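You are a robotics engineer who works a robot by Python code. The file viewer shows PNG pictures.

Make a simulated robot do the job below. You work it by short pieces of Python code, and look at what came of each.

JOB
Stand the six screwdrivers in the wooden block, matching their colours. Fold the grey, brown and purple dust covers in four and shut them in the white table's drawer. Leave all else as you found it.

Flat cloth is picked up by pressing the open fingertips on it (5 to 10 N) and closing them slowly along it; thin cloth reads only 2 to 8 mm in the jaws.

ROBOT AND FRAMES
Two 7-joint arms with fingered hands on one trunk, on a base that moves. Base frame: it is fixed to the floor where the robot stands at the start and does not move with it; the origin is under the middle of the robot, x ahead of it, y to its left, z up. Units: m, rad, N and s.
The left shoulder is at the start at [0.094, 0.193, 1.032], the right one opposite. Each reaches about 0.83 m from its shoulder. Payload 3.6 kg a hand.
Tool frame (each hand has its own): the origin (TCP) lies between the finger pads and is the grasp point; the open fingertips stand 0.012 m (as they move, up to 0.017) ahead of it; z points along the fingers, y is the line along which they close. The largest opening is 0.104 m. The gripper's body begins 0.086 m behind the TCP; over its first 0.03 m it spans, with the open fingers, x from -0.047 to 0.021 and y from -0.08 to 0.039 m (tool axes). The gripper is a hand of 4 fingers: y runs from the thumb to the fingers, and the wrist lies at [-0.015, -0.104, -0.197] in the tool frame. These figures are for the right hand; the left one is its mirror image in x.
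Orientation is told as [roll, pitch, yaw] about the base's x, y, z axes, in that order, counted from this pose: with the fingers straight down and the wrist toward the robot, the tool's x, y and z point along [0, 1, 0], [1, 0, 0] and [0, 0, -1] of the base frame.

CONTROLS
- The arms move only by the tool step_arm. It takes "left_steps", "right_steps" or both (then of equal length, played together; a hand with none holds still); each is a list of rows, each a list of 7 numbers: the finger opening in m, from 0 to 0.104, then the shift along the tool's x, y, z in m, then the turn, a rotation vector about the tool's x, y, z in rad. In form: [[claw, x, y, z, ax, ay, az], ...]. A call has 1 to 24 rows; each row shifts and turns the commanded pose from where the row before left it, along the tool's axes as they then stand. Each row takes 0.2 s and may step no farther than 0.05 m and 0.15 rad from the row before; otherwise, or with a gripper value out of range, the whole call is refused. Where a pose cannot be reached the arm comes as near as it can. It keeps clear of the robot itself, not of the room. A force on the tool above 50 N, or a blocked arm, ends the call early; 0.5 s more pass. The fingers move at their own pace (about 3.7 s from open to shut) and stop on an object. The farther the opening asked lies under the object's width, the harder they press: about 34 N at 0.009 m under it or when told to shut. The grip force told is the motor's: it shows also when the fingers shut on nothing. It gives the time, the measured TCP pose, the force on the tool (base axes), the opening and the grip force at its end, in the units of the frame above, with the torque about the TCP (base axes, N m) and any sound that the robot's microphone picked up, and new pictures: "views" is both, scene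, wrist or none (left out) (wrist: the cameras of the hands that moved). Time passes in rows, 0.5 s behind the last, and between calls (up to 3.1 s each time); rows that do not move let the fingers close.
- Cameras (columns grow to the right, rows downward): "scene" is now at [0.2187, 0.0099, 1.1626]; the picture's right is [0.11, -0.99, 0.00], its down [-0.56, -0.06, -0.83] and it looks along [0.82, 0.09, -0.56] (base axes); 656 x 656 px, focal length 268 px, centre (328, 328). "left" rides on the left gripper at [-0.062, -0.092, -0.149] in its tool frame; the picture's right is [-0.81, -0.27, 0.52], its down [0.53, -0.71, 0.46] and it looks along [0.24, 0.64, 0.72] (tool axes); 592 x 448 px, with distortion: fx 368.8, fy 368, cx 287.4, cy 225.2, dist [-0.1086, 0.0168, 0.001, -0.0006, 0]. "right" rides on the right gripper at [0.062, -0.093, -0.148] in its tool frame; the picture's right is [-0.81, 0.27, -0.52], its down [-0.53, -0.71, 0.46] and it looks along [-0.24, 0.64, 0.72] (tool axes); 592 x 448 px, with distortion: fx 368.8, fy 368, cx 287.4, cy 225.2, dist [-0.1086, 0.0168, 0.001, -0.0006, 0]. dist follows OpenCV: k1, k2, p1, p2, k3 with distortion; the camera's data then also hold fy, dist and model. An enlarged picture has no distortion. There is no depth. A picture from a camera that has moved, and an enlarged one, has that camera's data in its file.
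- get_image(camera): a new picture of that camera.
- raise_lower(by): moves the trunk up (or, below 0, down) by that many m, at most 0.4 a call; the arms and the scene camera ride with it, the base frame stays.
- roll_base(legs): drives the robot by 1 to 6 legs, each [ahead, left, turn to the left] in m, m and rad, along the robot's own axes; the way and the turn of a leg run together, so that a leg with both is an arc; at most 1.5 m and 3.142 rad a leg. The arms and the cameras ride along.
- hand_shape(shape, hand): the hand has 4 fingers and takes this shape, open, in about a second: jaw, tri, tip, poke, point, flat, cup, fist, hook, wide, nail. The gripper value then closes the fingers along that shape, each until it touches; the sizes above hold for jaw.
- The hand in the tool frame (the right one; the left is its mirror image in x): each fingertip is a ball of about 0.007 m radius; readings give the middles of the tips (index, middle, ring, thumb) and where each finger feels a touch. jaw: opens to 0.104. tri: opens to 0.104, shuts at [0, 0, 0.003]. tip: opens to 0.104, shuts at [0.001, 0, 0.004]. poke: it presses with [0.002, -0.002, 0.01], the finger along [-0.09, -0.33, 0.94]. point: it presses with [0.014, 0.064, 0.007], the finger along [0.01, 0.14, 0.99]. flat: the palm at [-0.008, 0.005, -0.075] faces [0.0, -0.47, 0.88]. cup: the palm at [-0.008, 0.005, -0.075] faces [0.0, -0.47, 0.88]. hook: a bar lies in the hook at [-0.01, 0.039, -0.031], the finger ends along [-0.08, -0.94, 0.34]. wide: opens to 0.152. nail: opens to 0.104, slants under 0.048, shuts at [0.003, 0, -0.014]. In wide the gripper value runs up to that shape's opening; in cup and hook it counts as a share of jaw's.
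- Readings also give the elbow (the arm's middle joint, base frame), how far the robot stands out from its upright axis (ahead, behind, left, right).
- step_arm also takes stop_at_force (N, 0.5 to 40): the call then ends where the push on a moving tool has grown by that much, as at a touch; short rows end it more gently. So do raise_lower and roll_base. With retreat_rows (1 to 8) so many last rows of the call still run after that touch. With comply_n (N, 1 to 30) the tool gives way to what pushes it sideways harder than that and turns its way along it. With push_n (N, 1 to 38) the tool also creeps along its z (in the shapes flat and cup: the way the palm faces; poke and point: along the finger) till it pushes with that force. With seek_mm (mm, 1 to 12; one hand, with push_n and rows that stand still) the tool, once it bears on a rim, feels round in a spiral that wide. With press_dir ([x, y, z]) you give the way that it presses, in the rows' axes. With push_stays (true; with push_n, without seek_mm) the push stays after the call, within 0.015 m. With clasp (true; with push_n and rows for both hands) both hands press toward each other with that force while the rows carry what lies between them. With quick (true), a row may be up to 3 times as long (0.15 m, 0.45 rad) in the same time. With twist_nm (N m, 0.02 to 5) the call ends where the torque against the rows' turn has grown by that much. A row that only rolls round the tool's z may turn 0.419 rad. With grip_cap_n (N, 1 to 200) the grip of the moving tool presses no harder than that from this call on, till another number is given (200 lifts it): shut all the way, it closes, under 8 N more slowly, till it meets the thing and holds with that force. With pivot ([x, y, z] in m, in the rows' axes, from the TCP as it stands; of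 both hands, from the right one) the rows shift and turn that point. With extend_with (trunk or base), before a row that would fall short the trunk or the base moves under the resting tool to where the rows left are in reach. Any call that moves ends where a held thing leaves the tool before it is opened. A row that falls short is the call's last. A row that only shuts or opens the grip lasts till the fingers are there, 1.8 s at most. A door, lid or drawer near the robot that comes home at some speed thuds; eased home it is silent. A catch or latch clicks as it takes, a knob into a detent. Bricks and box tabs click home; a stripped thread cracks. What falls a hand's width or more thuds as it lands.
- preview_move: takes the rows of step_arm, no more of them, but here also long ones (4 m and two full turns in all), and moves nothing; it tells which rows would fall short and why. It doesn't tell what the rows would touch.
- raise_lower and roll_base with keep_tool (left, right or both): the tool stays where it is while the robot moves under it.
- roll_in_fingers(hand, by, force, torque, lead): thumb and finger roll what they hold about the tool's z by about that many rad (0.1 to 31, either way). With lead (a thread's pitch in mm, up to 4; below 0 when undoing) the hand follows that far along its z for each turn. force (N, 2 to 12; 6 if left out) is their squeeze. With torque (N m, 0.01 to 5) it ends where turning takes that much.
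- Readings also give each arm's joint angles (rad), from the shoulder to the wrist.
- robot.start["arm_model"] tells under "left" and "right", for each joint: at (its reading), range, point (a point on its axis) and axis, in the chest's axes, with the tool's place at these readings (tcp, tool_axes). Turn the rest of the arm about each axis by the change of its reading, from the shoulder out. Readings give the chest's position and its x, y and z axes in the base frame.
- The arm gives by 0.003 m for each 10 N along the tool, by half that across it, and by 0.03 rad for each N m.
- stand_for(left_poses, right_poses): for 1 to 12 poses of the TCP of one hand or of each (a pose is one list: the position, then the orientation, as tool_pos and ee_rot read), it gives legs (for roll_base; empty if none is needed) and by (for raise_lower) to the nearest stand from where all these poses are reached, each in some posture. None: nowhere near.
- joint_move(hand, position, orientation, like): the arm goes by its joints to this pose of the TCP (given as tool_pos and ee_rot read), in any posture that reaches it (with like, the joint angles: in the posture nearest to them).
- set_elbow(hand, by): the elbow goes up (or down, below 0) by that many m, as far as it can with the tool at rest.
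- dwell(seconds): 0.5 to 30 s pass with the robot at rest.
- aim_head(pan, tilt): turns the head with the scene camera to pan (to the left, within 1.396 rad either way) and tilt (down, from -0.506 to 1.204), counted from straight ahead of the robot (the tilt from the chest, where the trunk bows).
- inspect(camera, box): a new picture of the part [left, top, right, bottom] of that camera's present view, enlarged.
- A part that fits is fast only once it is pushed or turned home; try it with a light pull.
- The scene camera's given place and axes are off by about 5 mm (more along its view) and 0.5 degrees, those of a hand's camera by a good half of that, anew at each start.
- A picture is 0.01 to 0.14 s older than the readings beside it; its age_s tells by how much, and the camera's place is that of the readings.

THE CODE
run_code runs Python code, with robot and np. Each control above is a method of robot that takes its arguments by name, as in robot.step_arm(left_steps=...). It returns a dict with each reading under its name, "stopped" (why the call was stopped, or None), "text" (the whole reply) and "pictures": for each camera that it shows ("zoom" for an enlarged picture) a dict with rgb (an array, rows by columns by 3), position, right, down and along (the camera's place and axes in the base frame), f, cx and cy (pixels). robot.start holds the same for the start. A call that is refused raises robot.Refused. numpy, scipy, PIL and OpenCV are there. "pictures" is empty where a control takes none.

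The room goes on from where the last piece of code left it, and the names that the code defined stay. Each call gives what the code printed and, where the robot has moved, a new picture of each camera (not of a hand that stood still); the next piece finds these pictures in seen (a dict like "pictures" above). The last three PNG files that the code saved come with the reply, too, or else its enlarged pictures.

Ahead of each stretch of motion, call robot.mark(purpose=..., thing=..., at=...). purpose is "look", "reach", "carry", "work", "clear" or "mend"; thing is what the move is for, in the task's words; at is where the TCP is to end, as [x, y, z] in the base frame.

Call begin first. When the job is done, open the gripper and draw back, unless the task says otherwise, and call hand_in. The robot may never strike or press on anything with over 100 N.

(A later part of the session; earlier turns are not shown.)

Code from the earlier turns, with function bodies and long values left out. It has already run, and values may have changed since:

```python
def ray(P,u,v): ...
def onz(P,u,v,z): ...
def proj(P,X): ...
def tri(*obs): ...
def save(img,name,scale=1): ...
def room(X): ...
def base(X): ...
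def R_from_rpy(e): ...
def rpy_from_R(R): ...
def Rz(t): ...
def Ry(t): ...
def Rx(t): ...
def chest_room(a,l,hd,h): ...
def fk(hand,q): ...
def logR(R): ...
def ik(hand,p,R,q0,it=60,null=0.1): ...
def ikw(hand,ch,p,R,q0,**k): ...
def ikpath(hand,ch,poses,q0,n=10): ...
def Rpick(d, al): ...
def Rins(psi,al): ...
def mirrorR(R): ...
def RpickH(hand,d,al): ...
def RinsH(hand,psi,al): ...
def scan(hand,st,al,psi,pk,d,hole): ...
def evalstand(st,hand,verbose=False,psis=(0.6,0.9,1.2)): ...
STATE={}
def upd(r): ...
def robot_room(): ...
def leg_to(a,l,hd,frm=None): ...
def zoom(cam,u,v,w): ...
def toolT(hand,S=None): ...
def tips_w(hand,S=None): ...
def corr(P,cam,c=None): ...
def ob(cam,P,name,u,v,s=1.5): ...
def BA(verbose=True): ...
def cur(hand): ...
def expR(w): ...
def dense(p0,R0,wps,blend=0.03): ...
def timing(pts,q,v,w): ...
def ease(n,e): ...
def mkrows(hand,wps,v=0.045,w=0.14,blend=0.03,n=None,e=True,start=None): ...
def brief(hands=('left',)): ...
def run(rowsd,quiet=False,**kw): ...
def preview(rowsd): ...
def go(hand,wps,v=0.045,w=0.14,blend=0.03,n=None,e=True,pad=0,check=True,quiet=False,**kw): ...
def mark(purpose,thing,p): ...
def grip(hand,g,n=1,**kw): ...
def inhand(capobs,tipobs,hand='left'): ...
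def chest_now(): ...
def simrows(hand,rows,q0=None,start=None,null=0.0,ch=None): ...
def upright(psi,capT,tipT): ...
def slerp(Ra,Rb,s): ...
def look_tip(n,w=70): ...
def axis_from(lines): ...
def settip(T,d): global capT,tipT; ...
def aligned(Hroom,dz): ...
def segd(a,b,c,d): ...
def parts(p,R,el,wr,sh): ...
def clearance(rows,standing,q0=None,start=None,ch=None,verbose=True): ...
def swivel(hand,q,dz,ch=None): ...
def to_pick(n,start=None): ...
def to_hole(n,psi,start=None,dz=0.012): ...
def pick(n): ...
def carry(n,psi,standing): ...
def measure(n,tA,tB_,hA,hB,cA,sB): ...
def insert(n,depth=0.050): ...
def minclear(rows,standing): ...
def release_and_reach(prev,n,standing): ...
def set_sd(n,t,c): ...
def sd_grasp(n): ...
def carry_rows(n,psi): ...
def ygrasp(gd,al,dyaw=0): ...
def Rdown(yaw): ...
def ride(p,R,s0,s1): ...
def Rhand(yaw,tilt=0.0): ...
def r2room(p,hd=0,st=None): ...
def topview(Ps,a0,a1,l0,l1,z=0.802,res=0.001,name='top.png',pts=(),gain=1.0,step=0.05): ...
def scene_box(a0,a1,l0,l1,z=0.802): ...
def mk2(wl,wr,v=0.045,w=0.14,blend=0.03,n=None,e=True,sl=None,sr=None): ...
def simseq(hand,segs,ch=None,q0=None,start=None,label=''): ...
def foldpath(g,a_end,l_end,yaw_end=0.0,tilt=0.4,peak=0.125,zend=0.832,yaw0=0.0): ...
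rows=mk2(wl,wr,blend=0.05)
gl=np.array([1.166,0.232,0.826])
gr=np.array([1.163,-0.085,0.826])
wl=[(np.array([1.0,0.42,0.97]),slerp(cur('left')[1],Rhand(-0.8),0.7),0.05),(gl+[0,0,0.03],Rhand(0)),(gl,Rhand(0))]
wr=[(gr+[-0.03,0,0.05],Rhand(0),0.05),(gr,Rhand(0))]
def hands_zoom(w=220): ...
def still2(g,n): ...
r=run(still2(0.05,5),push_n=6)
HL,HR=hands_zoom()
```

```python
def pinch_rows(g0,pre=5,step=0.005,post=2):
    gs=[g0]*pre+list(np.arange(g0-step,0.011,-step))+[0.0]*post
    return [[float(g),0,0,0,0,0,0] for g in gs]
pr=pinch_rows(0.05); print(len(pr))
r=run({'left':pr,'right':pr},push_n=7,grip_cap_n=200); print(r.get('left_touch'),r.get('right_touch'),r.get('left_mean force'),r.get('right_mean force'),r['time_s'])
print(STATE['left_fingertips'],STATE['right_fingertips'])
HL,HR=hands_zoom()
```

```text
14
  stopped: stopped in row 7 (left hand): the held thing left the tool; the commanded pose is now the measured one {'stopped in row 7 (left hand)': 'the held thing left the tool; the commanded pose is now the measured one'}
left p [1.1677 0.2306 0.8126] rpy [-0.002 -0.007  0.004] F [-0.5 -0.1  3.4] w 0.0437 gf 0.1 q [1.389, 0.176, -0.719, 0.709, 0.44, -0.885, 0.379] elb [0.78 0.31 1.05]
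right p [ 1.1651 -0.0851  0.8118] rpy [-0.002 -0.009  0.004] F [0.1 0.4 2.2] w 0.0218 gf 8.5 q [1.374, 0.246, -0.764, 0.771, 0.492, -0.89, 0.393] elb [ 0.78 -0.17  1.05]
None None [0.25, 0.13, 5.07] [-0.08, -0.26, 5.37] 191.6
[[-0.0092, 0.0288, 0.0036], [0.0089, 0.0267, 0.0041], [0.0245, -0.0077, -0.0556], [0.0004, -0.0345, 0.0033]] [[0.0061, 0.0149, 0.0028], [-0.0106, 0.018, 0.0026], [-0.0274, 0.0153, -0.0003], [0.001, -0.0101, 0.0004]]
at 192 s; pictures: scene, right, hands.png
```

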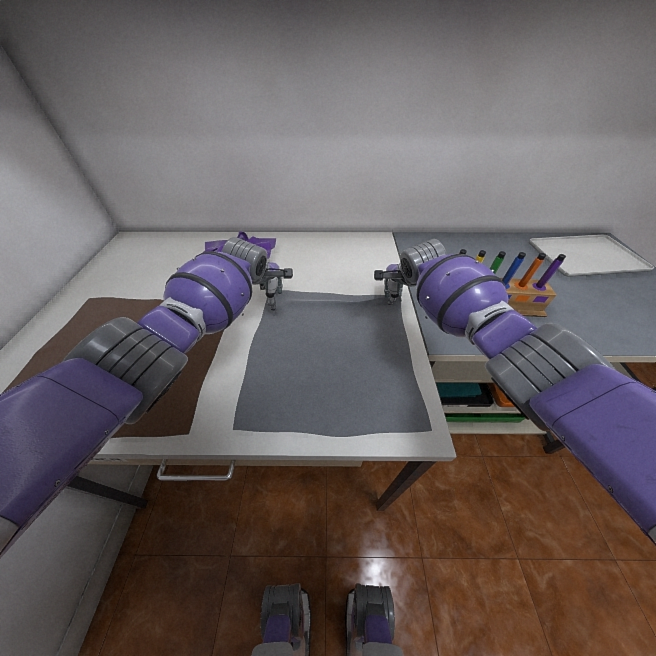

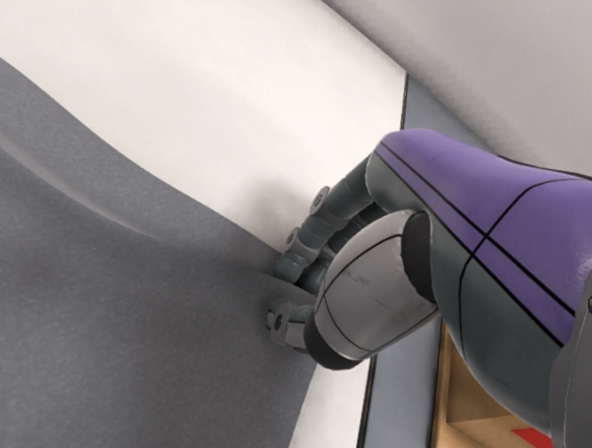

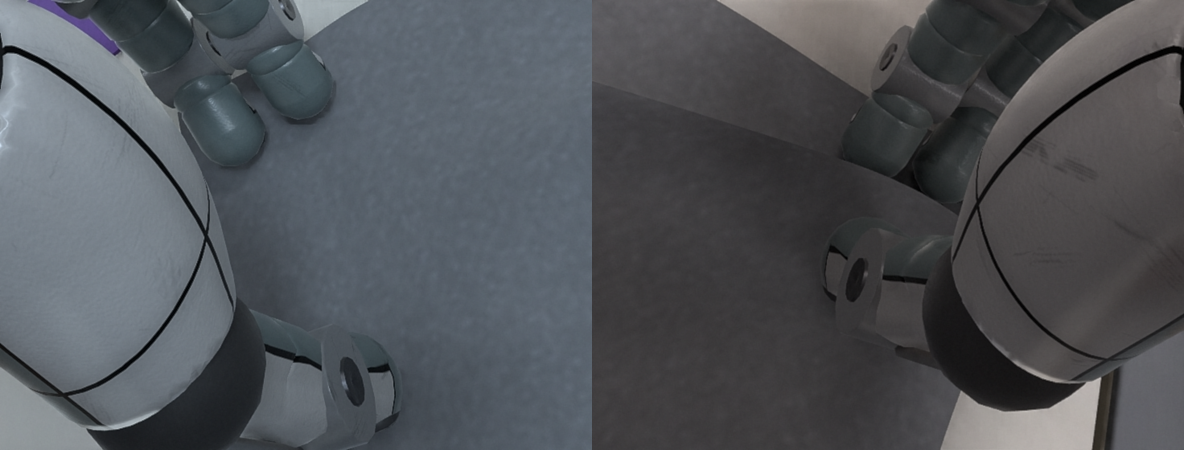

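```python
r=run(still2(0.0,6),push_n=6); print(r.get('left_touch'),r.get('right_touch'),r.get('left_mean force'),r.get('right_mean force'),r['time_s'])
print(STATE['left_fingertips'],STATE['right_fingertips'])
HL,HR=hands_zoom()
```

```text
left p [1.1679 0.2292 0.8126] rpy [-0.002 -0.007  0.004] F [-0.6 -1.6  6.3] w 0.0 gf 33.8 q [1.393, 0.169, -0.719, 0.693, 0.44, -0.878, 0.377] elb [0.78 0.31 1.05]
right p [ 1.1653 -0.0846  0.8129] rpy [ 0.    -0.01   0.004] F [-0.7  0.8  6.2] w 0.002 gf 34.1 q [1.374, 0.244, -0.763, 0.77, 0.492, -0.887, 0.391] elb [ 0.78 -0.17  1.05]
[None, None, None, [-0.0022, -0.0126, 0.0117]] None [-1.33, -1.67, 5.5] [-0.27, 1.04, 6.4] 196.2
[[-0.0094, 0.0009, 0.0042], [0.0088, 0.003, 0.004], [0.0251, -0.0051, -0.0659], [0.001, -0.0085, 0.0043]] [[0.007, 0.0088, 0.0041], [-0.0108, 0.0073, 0.0031], [-0.0276, 0.0027, 0.0002], [0.0011, -0.0008, -0.0003]]
at 196 s; pictures: scene, right, left, hands.png
```

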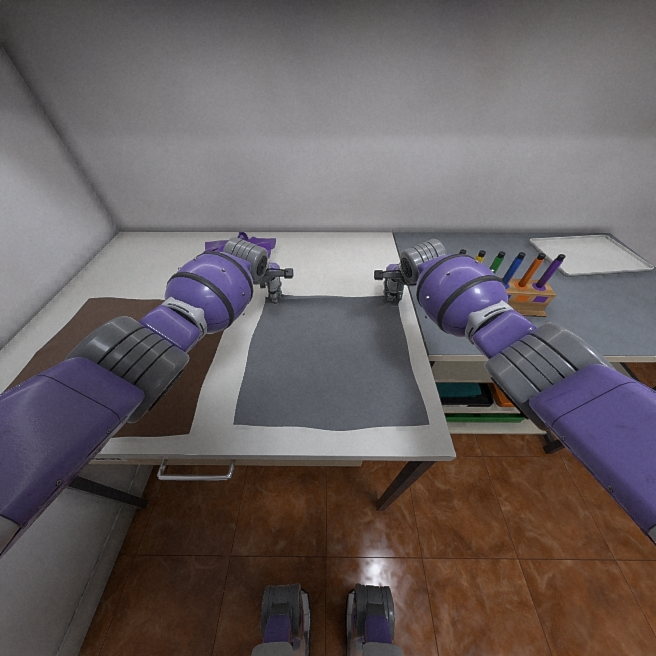

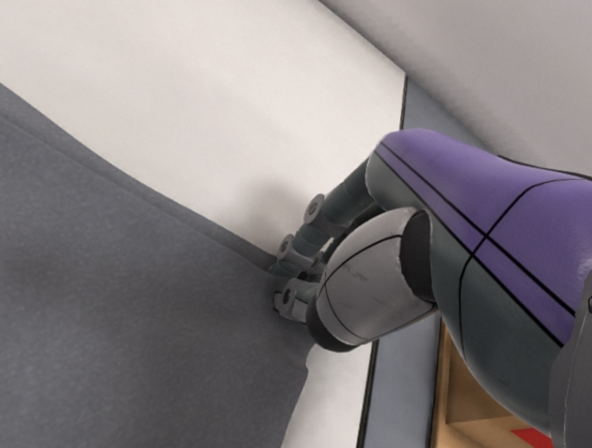

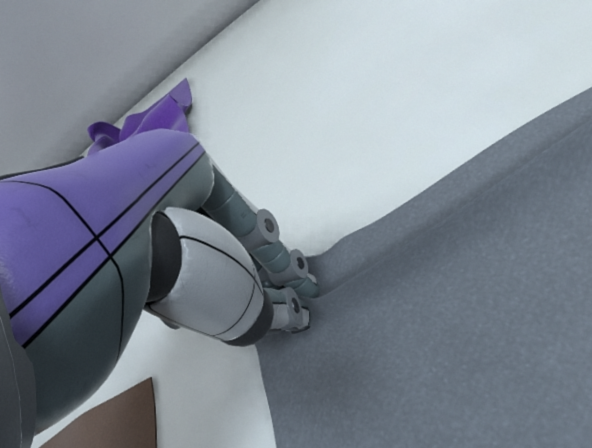

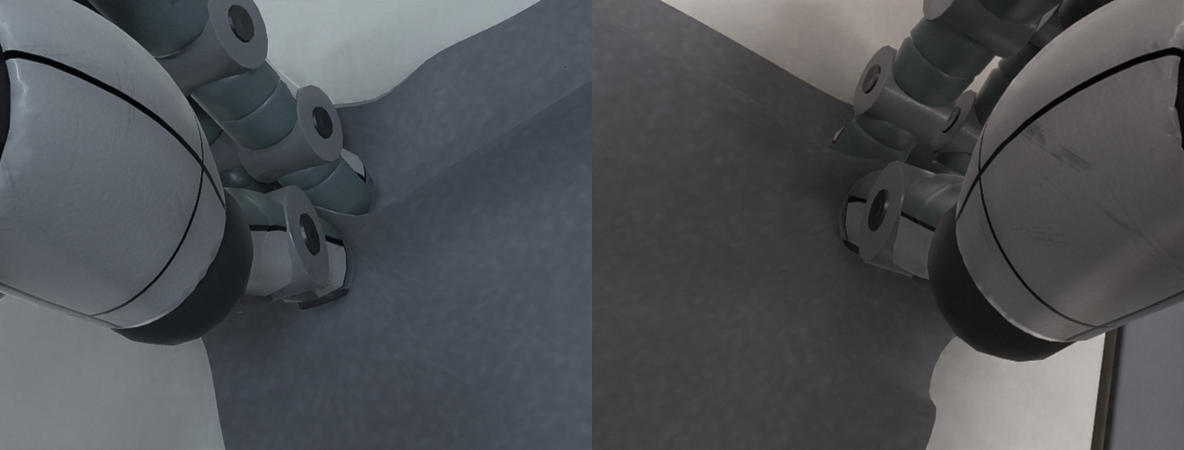

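```python
pl,Rl=cur('left'); pr_,Rr_=cur('right')
mark('work','grey dust cover',[0.86,0.238,0.83])
r=run(mk2([(pl+[-0.008,0,0.02],Rl),(pl+[-0.04,0,0.055],Rhand(0,0.05))],[(pr_+[-0.008,0,0.02],Rr_),(pr_+[-0.04,0,0.055],Rhand(0,0.05))],n=5))
HL,HR=hands_zoom(300)
S,Z=scene_box(0.76,1.3,-0.16,0.30); save(Z['rgb'],'z.png'); topview([S,Z],0.72,1.3,-0.2,0.35,name='top.png')
```

```text
left p [1.128  0.2306 0.8636] rpy [ 0.    -0.049  0.002] F [ 0.3 -2.5  0. ] w 0.0 gf 34.1 q [1.25, 0.344, -0.695, 1.239, 0.384, -1.145, 0.525] elb [0.75 0.36 1.02]
right p [ 1.1246 -0.0849  0.8646] rpy [-0.003 -0.044  0.004] F [-0.3  2.5 -0.5] w 0.002 gf 34.3 q [1.253, 0.415, -0.733, 1.276, 0.442, -1.14, 0.545] elb [ 0.75 -0.22  1.03]
at 198 s; pictures: scene, right, left, hands.png, z.png, top.png
```

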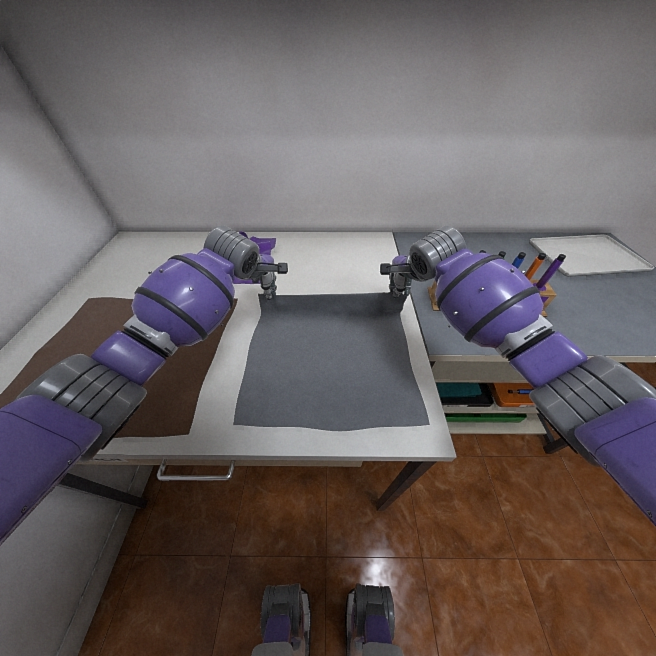

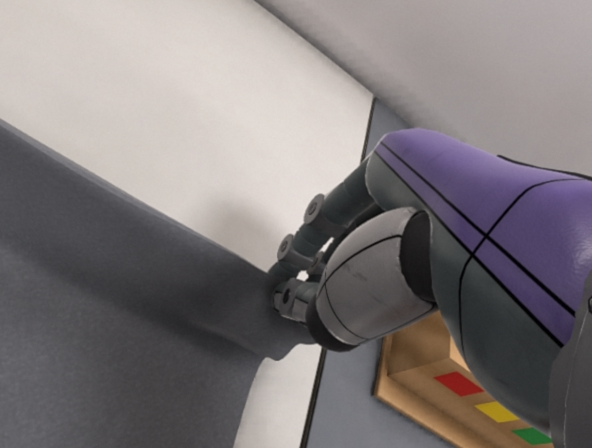

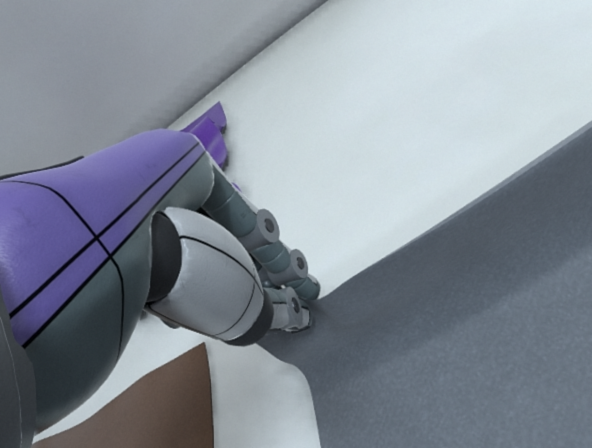

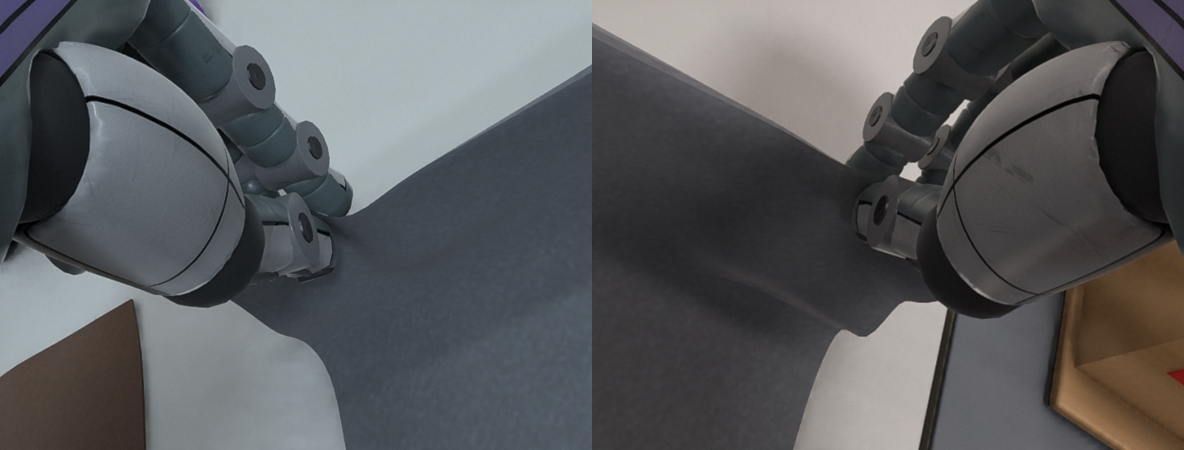

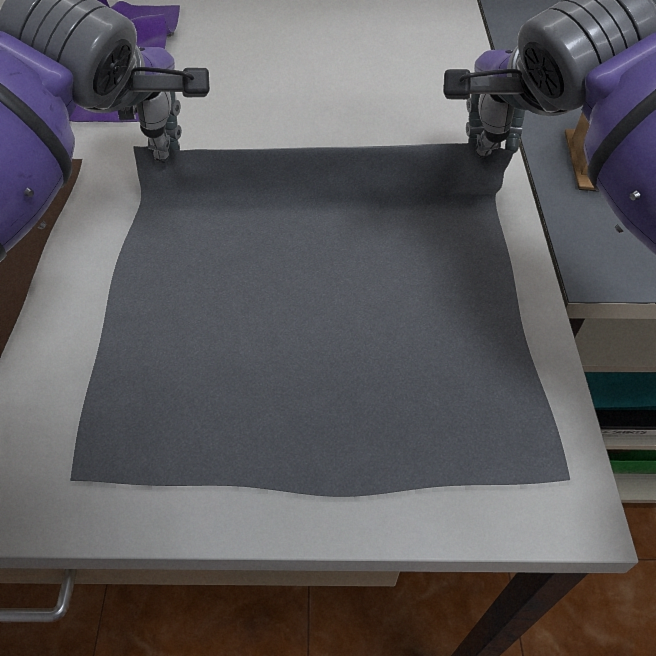

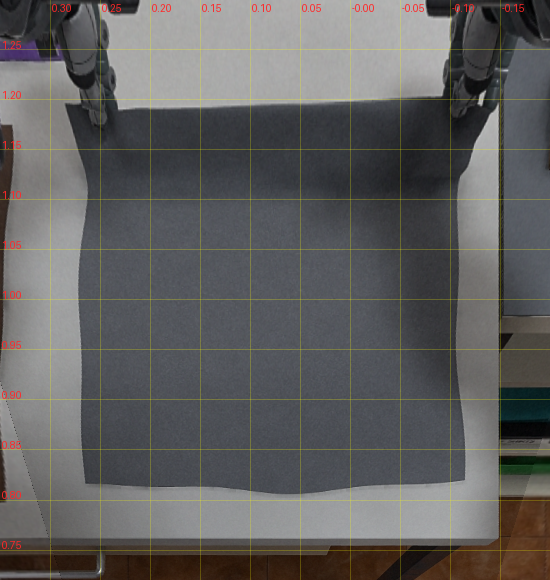

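```python
def arc(p0,pe,tilt0,tilt1,peak,yaw=0.0):
    out=[]
    for s,h in ((0.25,0.75),(0.45,1.0),(0.68,0.75),(1.0,0.0)):
        p=p0+(np.array(pe)-p0)*s; base_z=p[2]; p[2]=base_z+(peak-(p0[2]+(pe[2]-p0[2])*0.45))*h
        out.append((p,Rhand(yaw,tilt0+(tilt1-tilt0)*s)))
    return out
pl,_=cur('left'); pr_,_=cur('right')
rows=mk2(arc(pl,[0.868,0.233,0.835],0.05,0.4,0.955),arc(pr_,[0.870,-0.078,0.835],0.05,0.4,0.955),v=0.024,blend=0.06); print(len(rows['left'])); assert preview(rows)
r=run(rows)
HL,HR=hands_zoom(330)
S,Z=scene_box(0.76,1.1,-0.16,0.30); save(Z['rgb'],'z.png')
```

```text
16
left p [0.8682 0.2344 0.8363] rpy [-0.002 -0.394 -0.002] F [ 0.3 -0.4 -0.2] w 0.0 gf 33.9 q [0.339, 0.778, -0.7, 2.318, -0.398, -1.105, 1.131] elb [0.52 0.48 0.97]
right p [ 0.8696 -0.0772  0.835 ] rpy [ 0.005 -0.4   -0.005] F [0.1 1.1 0. ] w 0.002 gf 34.1 q [0.377, 0.824, -0.756, 2.316, -0.419, -1.129, 1.211] elb [ 0.53 -0.33  0.98]
at 203 s; pictures: scene, right, left, hands.png, z.png
```

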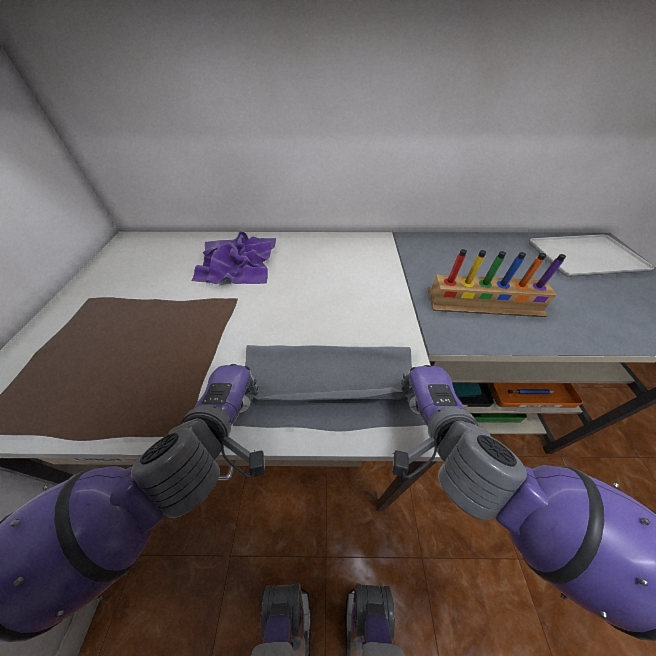

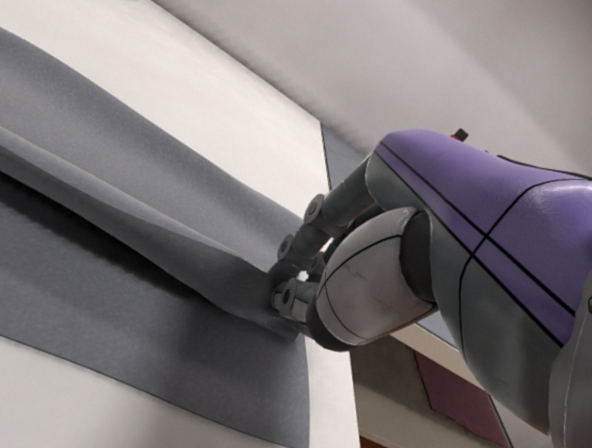

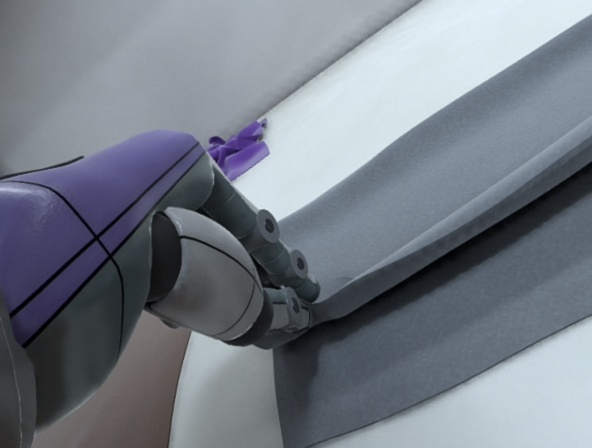

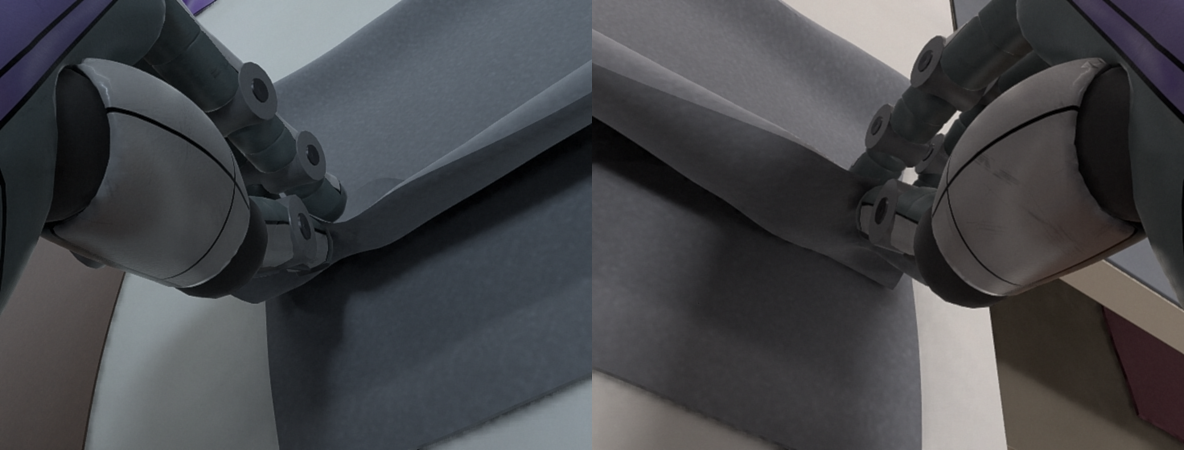

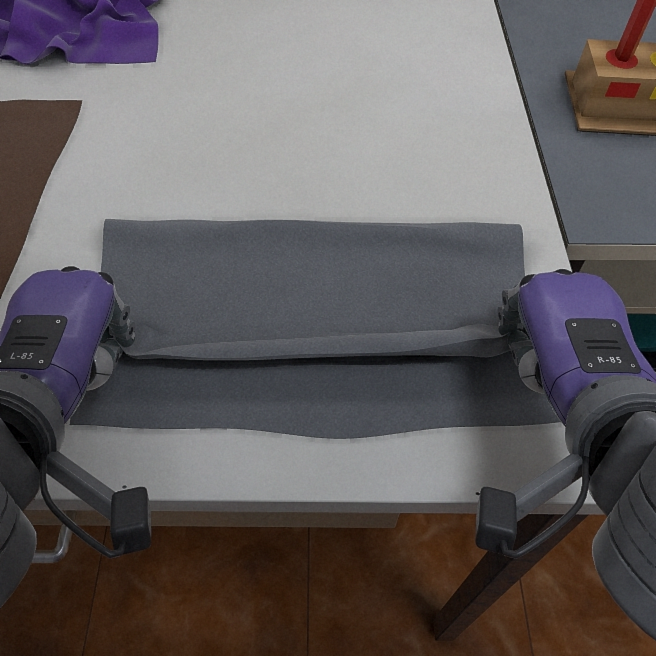

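```python
for z in (0.81,0.816):
    print(z,[room(onz(Z,u,v,z)).round(3) for u,v in ((106,220),(310,220),(521,225))])
print([room(onz(Z,u,v,0.802)).round(3) for u,v in ((72,424),(330,438),(558,423))])
print('flap edge',[room(onz(Z,310,338,z)).round(3) for z in (0.83,0.84,0.85)],'bend',room(onz(Z,310,358,0.82)).round(3))
```

```text
0.81 [array([1.003, 0.274, 0.81 ]), array([1.005, 0.084, 0.81 ]), array([ 1.   , -0.111,  0.81 ])]
0.816 [array([0.999, 0.272, 0.816]), array([1.   , 0.084, 0.816]), array([ 0.995, -0.108,  0.816])]
[array([0.815, 0.263, 0.802]), array([0.806, 0.067, 0.802]), array([ 0.819, -0.105,  0.802])]
flap edge [array([0.873, 0.083, 0.83 ]), array([0.868, 0.083, 0.84 ]), array([0.863, 0.083, 0.85 ])] bend [0.862 0.083 0.82 ]
at 203 s; pictures: none, as the robot has not moved
```

```python
Lf=corr(seen['left'],'left'); Rf=corr(seen['right'],'right')
def line_az(P,u,v):
    o,d=ray(P,u,v); o=room(o); d=room(d); return o,d
def isect(o1,d1,o2,d2):
    t=np.linalg.solve(np.array([[d1[0],-d2[0]],[d1[2],-d2[2]]]),np.array([o2[0]-o1[0],o2[2]-o1[2]])); return (o1+d1*t[0]).round(3),(o2+d2*t[1]).round(3)
print('fold silhouette',isect(*line_az(Z,230,221),*line_az(Lf,500,68)),isect(*line_az(Z,400,223),*line_az(Rf,100,85)))
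print('flap edge',isect(*line_az(Z,240,341),*line_az(Lf,585,125)),isect(*line_az(Z,390,332),*line_az(Rf,10,135)))
print('flap bend',isect(*line_az(Z,240,359),*line_az(Lf,560,180)),isect(*line_az(Z,390,356),*line_az(Rf,30,190)))
print('near edge',isect(*line_az(Z,200,430),*line_az(Lf,500,362)))
a=zoom('left',470,200,240); b=zoom('right',120,180,240); save(np.hstack([a['rgb'],b['rgb']])*1.0,'hands.png')
```

```text
fold silhouette (array([0.996, 0.157, 0.82 ]), array([0.996, 0.048, 0.82 ])) (array([0.992, 0.003, 0.822]), array([0.992, 0.087, 0.822]))
flap edge (array([0.871, 0.138, 0.829]), array([0.871, 0.08 , 0.829])) (array([0.883, 0.019, 0.823]), array([0.883, 0.074, 0.823]))
flap bend (array([0.861, 0.138, 0.819]), array([0.861, 0.104, 0.819])) (array([0.866, 0.02 , 0.816]), array([0.866, 0.049, 0.816]))
near edge (array([0.811, 0.165, 0.804]), array([0.811, 0.167, 0.804]))
at 203 s; pictures: hands.png
```

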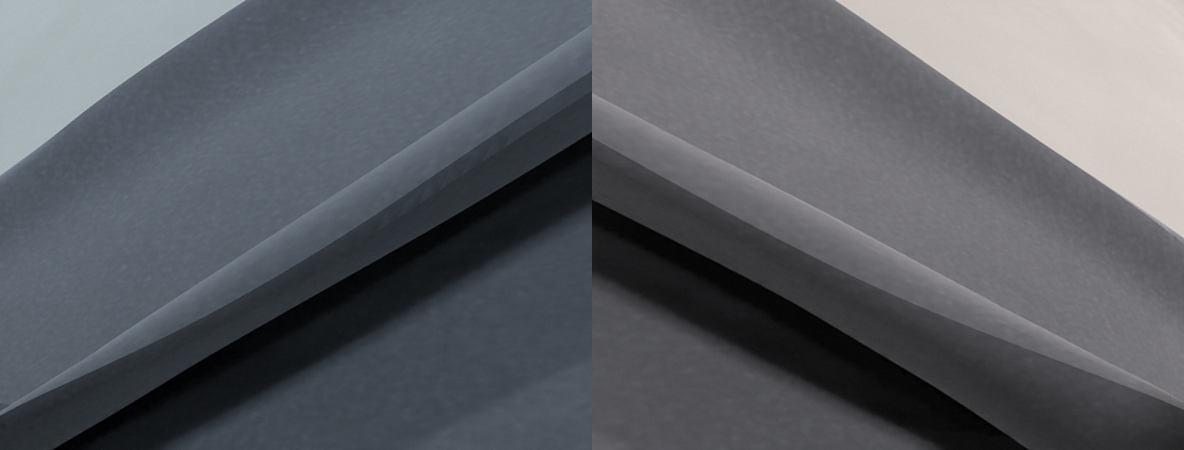

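```python
mark('mend','grey dust cover',[0.897,0.234,0.83])
def w_(l): return [(np.array([0.93,l,0.895]),Rhand(0,0.35)),(np.array([0.96,l,0.905]),Rhand(0,0.3)),(np.array([0.92,l,0.86]),Rhand(0,0.35)),(np.array([0.897,l,0.832]),Rhand(0,0.4))]
rows=mk2(w_(0.233),w_(-0.077),v=0.022,blend=0.02); r=run(rows)
S,Z=scene_box(0.76,1.1,-0.16,0.30); save(Z['rgb'],'z.png')
HL,HR=hands_zoom(400)
```

```text
left p [0.8965 0.2327 0.8325] rpy [ 0.005 -0.4   -0.003] F [ 0.  -0.3  0.3] w 0.0 gf 34.0 q [0.424, 0.738, -0.709, 2.236, -0.353, -1.086, 1.1] elb [0.54 0.47 0.97]
right p [ 0.8975 -0.0768  0.8318] rpy [-0.    -0.398  0.   ] F [-0.2  0.5 -0.3] w 0.002 gf 33.8 q [0.459, 0.792, -0.759, 2.239, -0.356, -1.103, 1.176] elb [ 0.55 -0.32  0.98]
at 205 s; pictures: scene, right, left, z.png, hands.png
```

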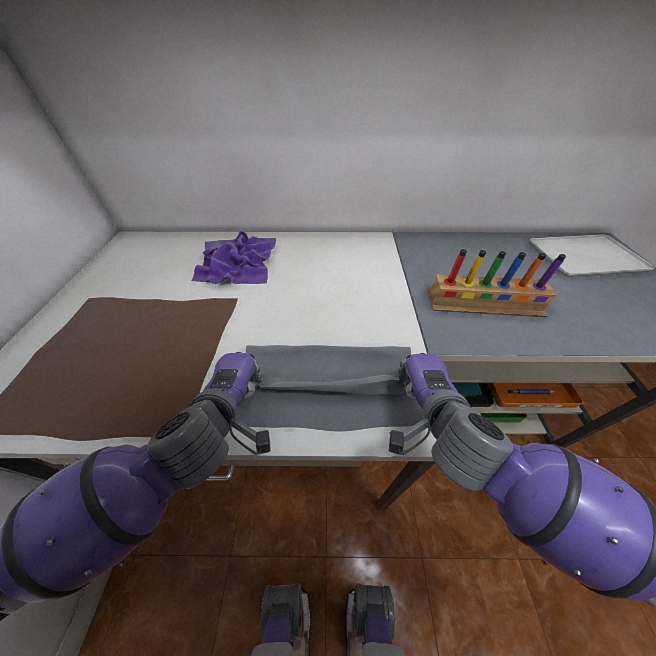

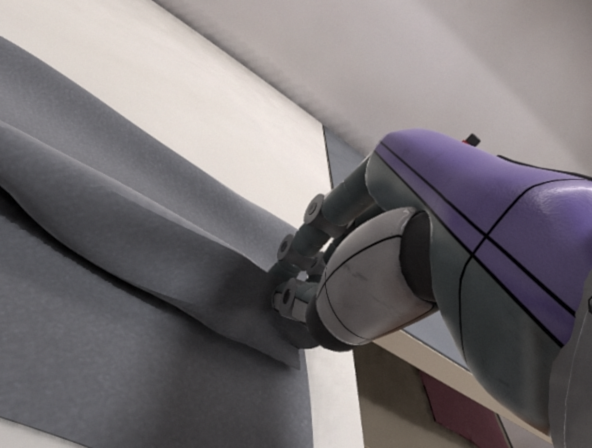

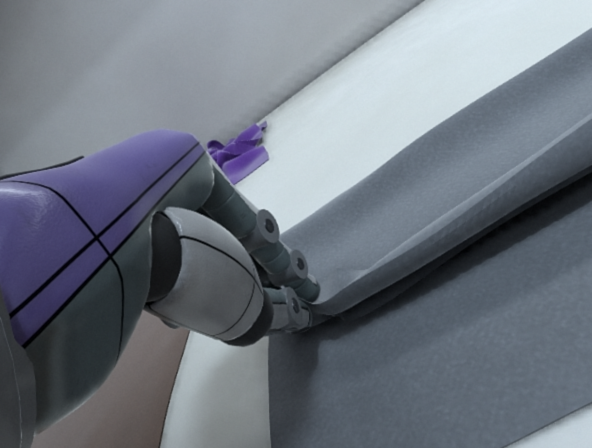

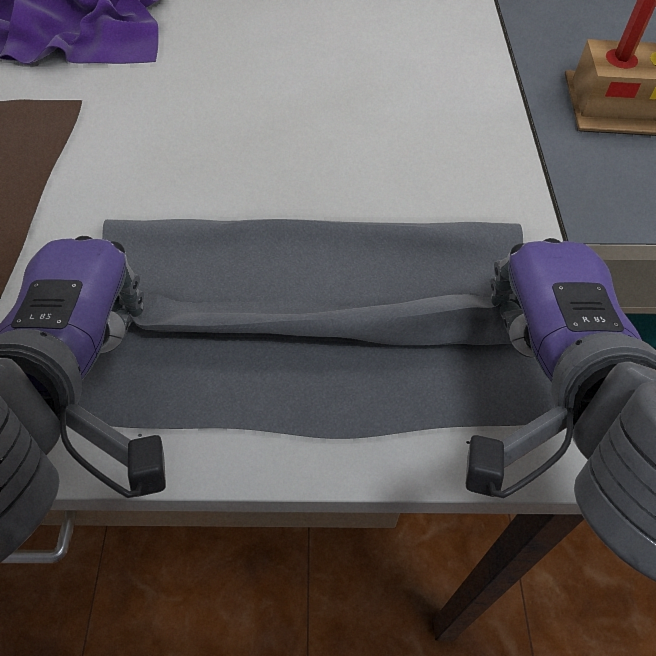

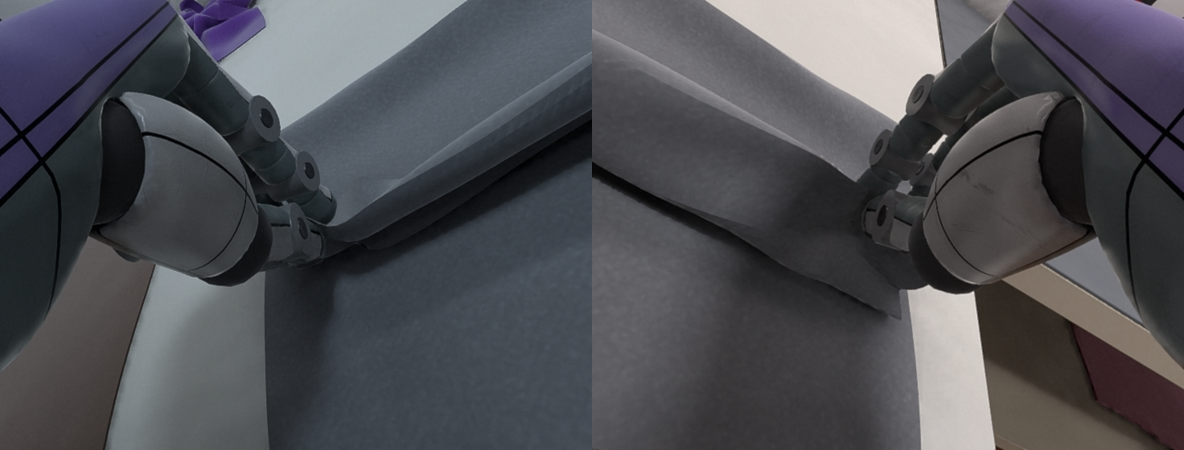

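```python
mark('mend','grey dust cover',[1.155,0.232,0.825])
pl,_=cur('left'); pr_,_=cur('right')
def w_(l): return [(np.array([0.95,l,0.91]),Rhand(0,0.3)),(np.array([1.03,l,0.935]),Rhand(0,0.2)),(np.array([1.11,l,0.885]),Rhand(0,0.08)),(np.array([1.158,l,0.826]),Rhand(0,0.0))]
rows=mk2(w_(0.232),w_(-0.079),v=0.028,blend=0.06); assert preview(rows); r=run(rows)
r=run(still2(0.04,1))
S,Z=scene_box(0.76,1.3,-0.16,0.30); save(Z['rgb'],'z.png'); topview([S,Z],0.72,1.3,-0.2,0.35,name='top.png')
```

```text
left p [1.1587 0.2326 0.8266] rpy [-0.005 -0.009 -0.002] F [ 0.2 -1.2  0.3] w 0.0 gf 33.9 q [1.349, 0.232, -0.712, 0.866, 0.436, -0.967, 0.41] elb [0.77 0.33 1.04]
right p [ 1.1587 -0.0794  0.8275] rpy [ 0.    -0.003  0.004] F [-0.3  1.7  0.4] w 0.0012 gf 33.9 q [1.358, 0.276, -0.761, 0.888, 0.48, -0.97, 0.433] elb [ 0.78 -0.18  1.04]
left p [1.1588 0.2327 0.8266] rpy [-0.005 -0.009 -0.   ] F [0.1 0.1 0.4] w 0.041 gf 0.0 q [1.349, 0.232, -0.712, 0.867, 0.435, -0.969, 0.412] elb [0.77 0.33 1.04]
right p [ 1.1586 -0.0799  0.8274] rpy [ 0.    -0.005  0.002] F [-0.1  0.3 -0.2] w 0.0398 gf 0.0 q [1.354, 0.278, -0.761, 0.892, 0.476, -0.97, 0.436] elb [ 0.78 -0.18  1.04]
at 210 s; pictures: scene, right, left, z.png, top.png
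```

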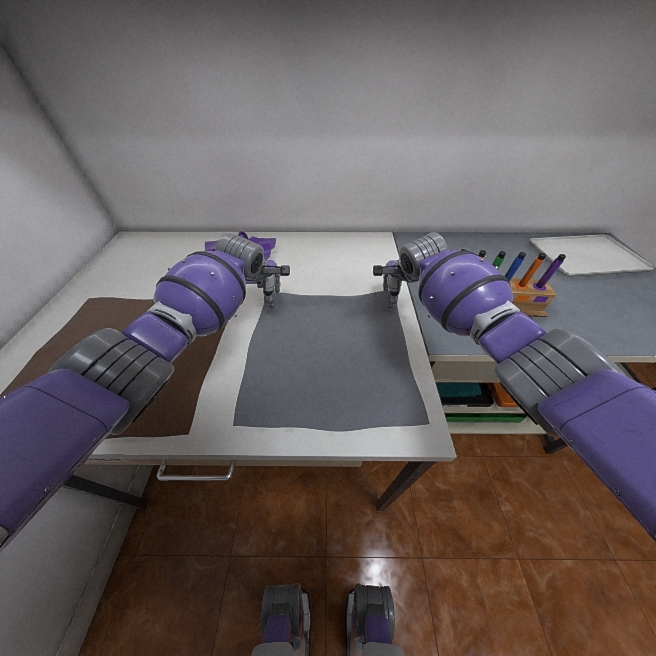

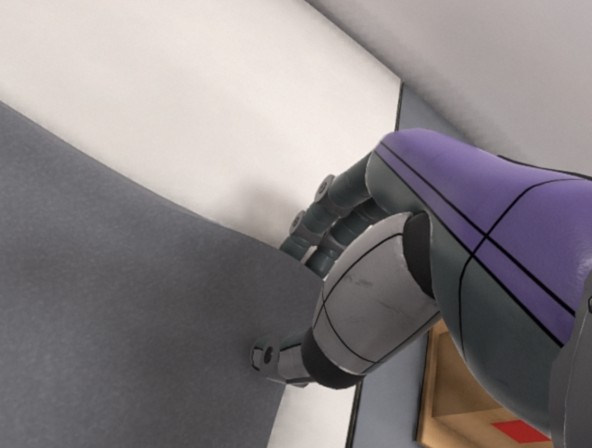

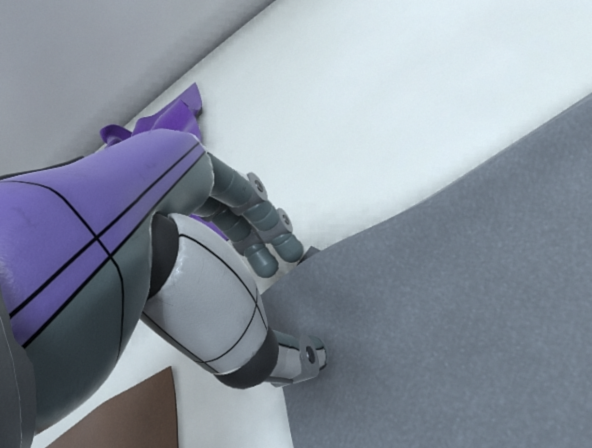

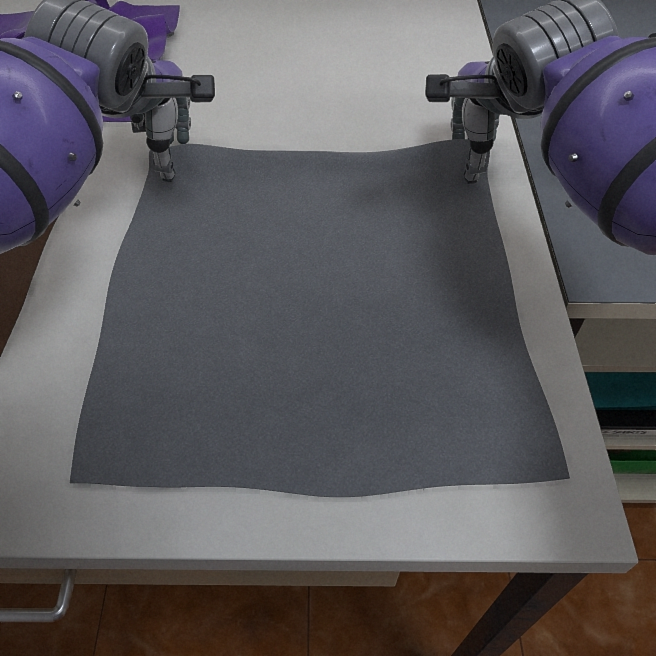

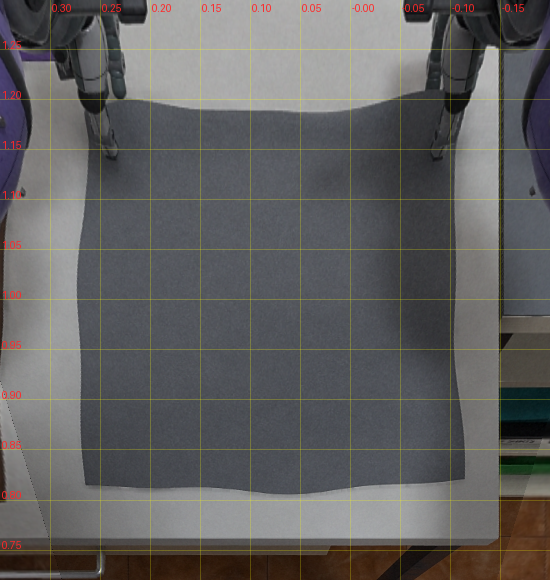

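```python
pl,Rl=cur('left'); pr_,Rr_=cur('right')
gl=np.array([1.024,0.246,0.8135]); gr=np.array([1.028,-0.069,0.8135])
mark('reach','grey dust cover',gl)
r=run(mk2([(pl+[0,0,0.035],Rl,0.04),(gl+[0.02,0,0.045],Rhand(0)),(gl,Rhand(0))],[(pr_+[0,0,0.035],Rr_,0.04),(gr+[0.02,0,0.045],Rhand(0)),(gr,Rhand(0))],v=0.03,blend=0.04))
mark('work','grey dust cover',gl)
def pinch2(g0,f=6,pre=3):
    pr=[[g0,0,0,0,0,0,0]]*pre+[[0.0,0,0,0,0,0,0]]*2
    r=run({'left':pr,'right':pr},push_n=f); print(r.get('left_touch'),r.get('right_touch'),r['time_s']); return r
r=pinch2(0.04)
HL,HR=hands_zoom(300)
S,Z=scene_box(0.76,1.3,-0.16,0.30); topview([S,Z],0.72,1.3,-0.2,0.35,name='top.png')
```

```text
left p [1.0235 0.2466 0.8144] rpy [0.005 0.005 0.002] F [0.4 0.1 0.3] w 0.041 gf 0.2 q [0.963, 0.531, -0.693, 1.648, 0.347, -1.232, 0.667] elb [0.68 0.41 0.98]
right p [ 1.0273 -0.0681  0.813 ] rpy [ 0.     0.002 -0.007] F [-0.6  0.3  0.8] w 0.0398 gf 0.1 q [1.004, 0.529, -0.768, 1.637, 0.339, -1.23, 0.749] elb [ 0.69 -0.25  0.99]
left p [1.0236 0.2441 0.8124] rpy [0.002 0.004 0.   ] F [-0.5 -3.   4.1] w 0.0 gf 33.8 q [0.962, 0.524, -0.695, 1.641, 0.344, -1.223, 0.668] elb [0.68 0.41 0.98]
right p [ 1.0278 -0.0663  0.8127] rpy [ 0.005 -0.003 -0.005] F [-1.2  2.1  6.5] w 0.0 gf 34.0 q [1.004, 0.525, -0.768, 1.632, 0.337, -1.223, 0.747] elb [ 0.69 -0.25  0.99]
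None None 215.6
at 216 s; pictures: scene, right, left, hands.png, top.png
```

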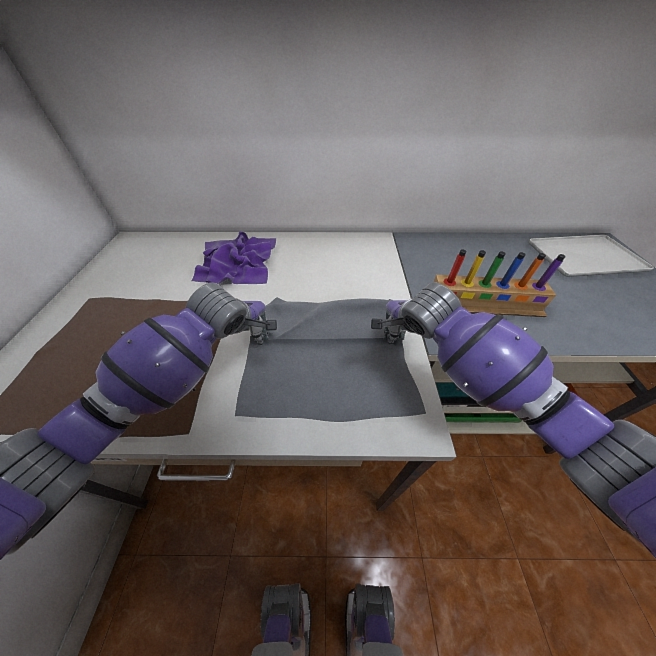

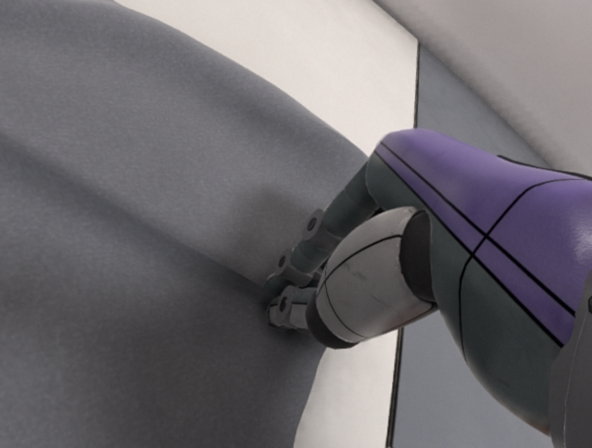

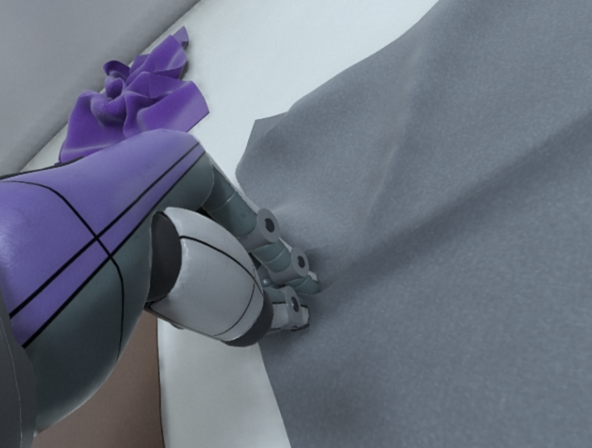

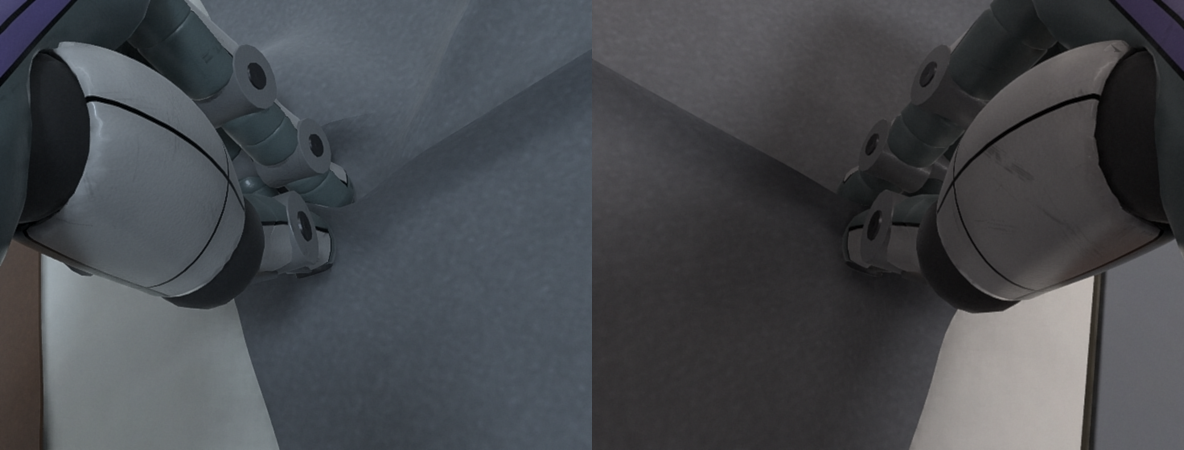

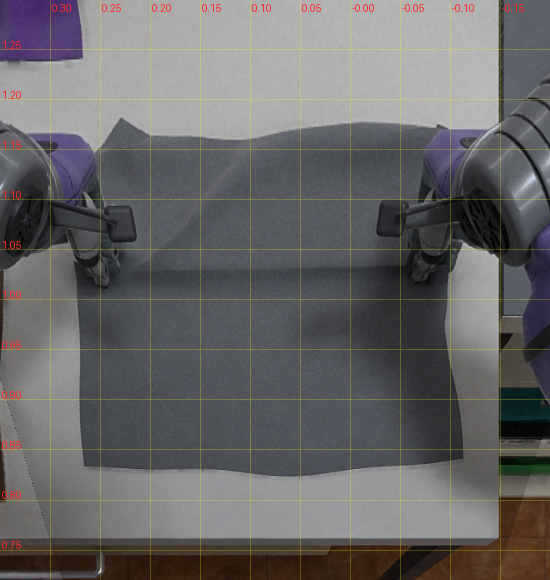

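```python
pl,Rl=cur('left'); pr_,Rr_=cur('right')
mark('work','grey dust cover',[1.03,0.242,1.03])
rows=mk2([(np.array([1.03,0.242,1.03]),Rhand(0,0.1))],[(np.array([1.03,-0.064,1.03]),Rhand(0,0.1))],v=0.024); assert preview(rows); r=run(rows)
S,Z=scene_box(0.85,1.35,-0.16,0.30); save(Z['rgb'],'z.png')
```

```text
left p [1.0298 0.2433 1.0276] rpy [ 0.003 -0.101  0.005] F [ 0.1 -1.3 -0.1] w 0.0 gf 34.2 q [1.271, 0.548, -0.569, 1.927, 0.515, -1.684, 0.661] elb [0.74 0.42 1.05]
right p [ 1.0307 -0.0641  1.0266] rpy [-0.005 -0.098  0.   ] F [-0.6  2.   0. ] w 0.0 gf 34.0 q [1.307, 0.546, -0.637, 1.927, 0.515, -1.689, 0.724] elb [ 0.75 -0.26  1.05]
at 218 s; pictures: scene, right, left, z.png
```

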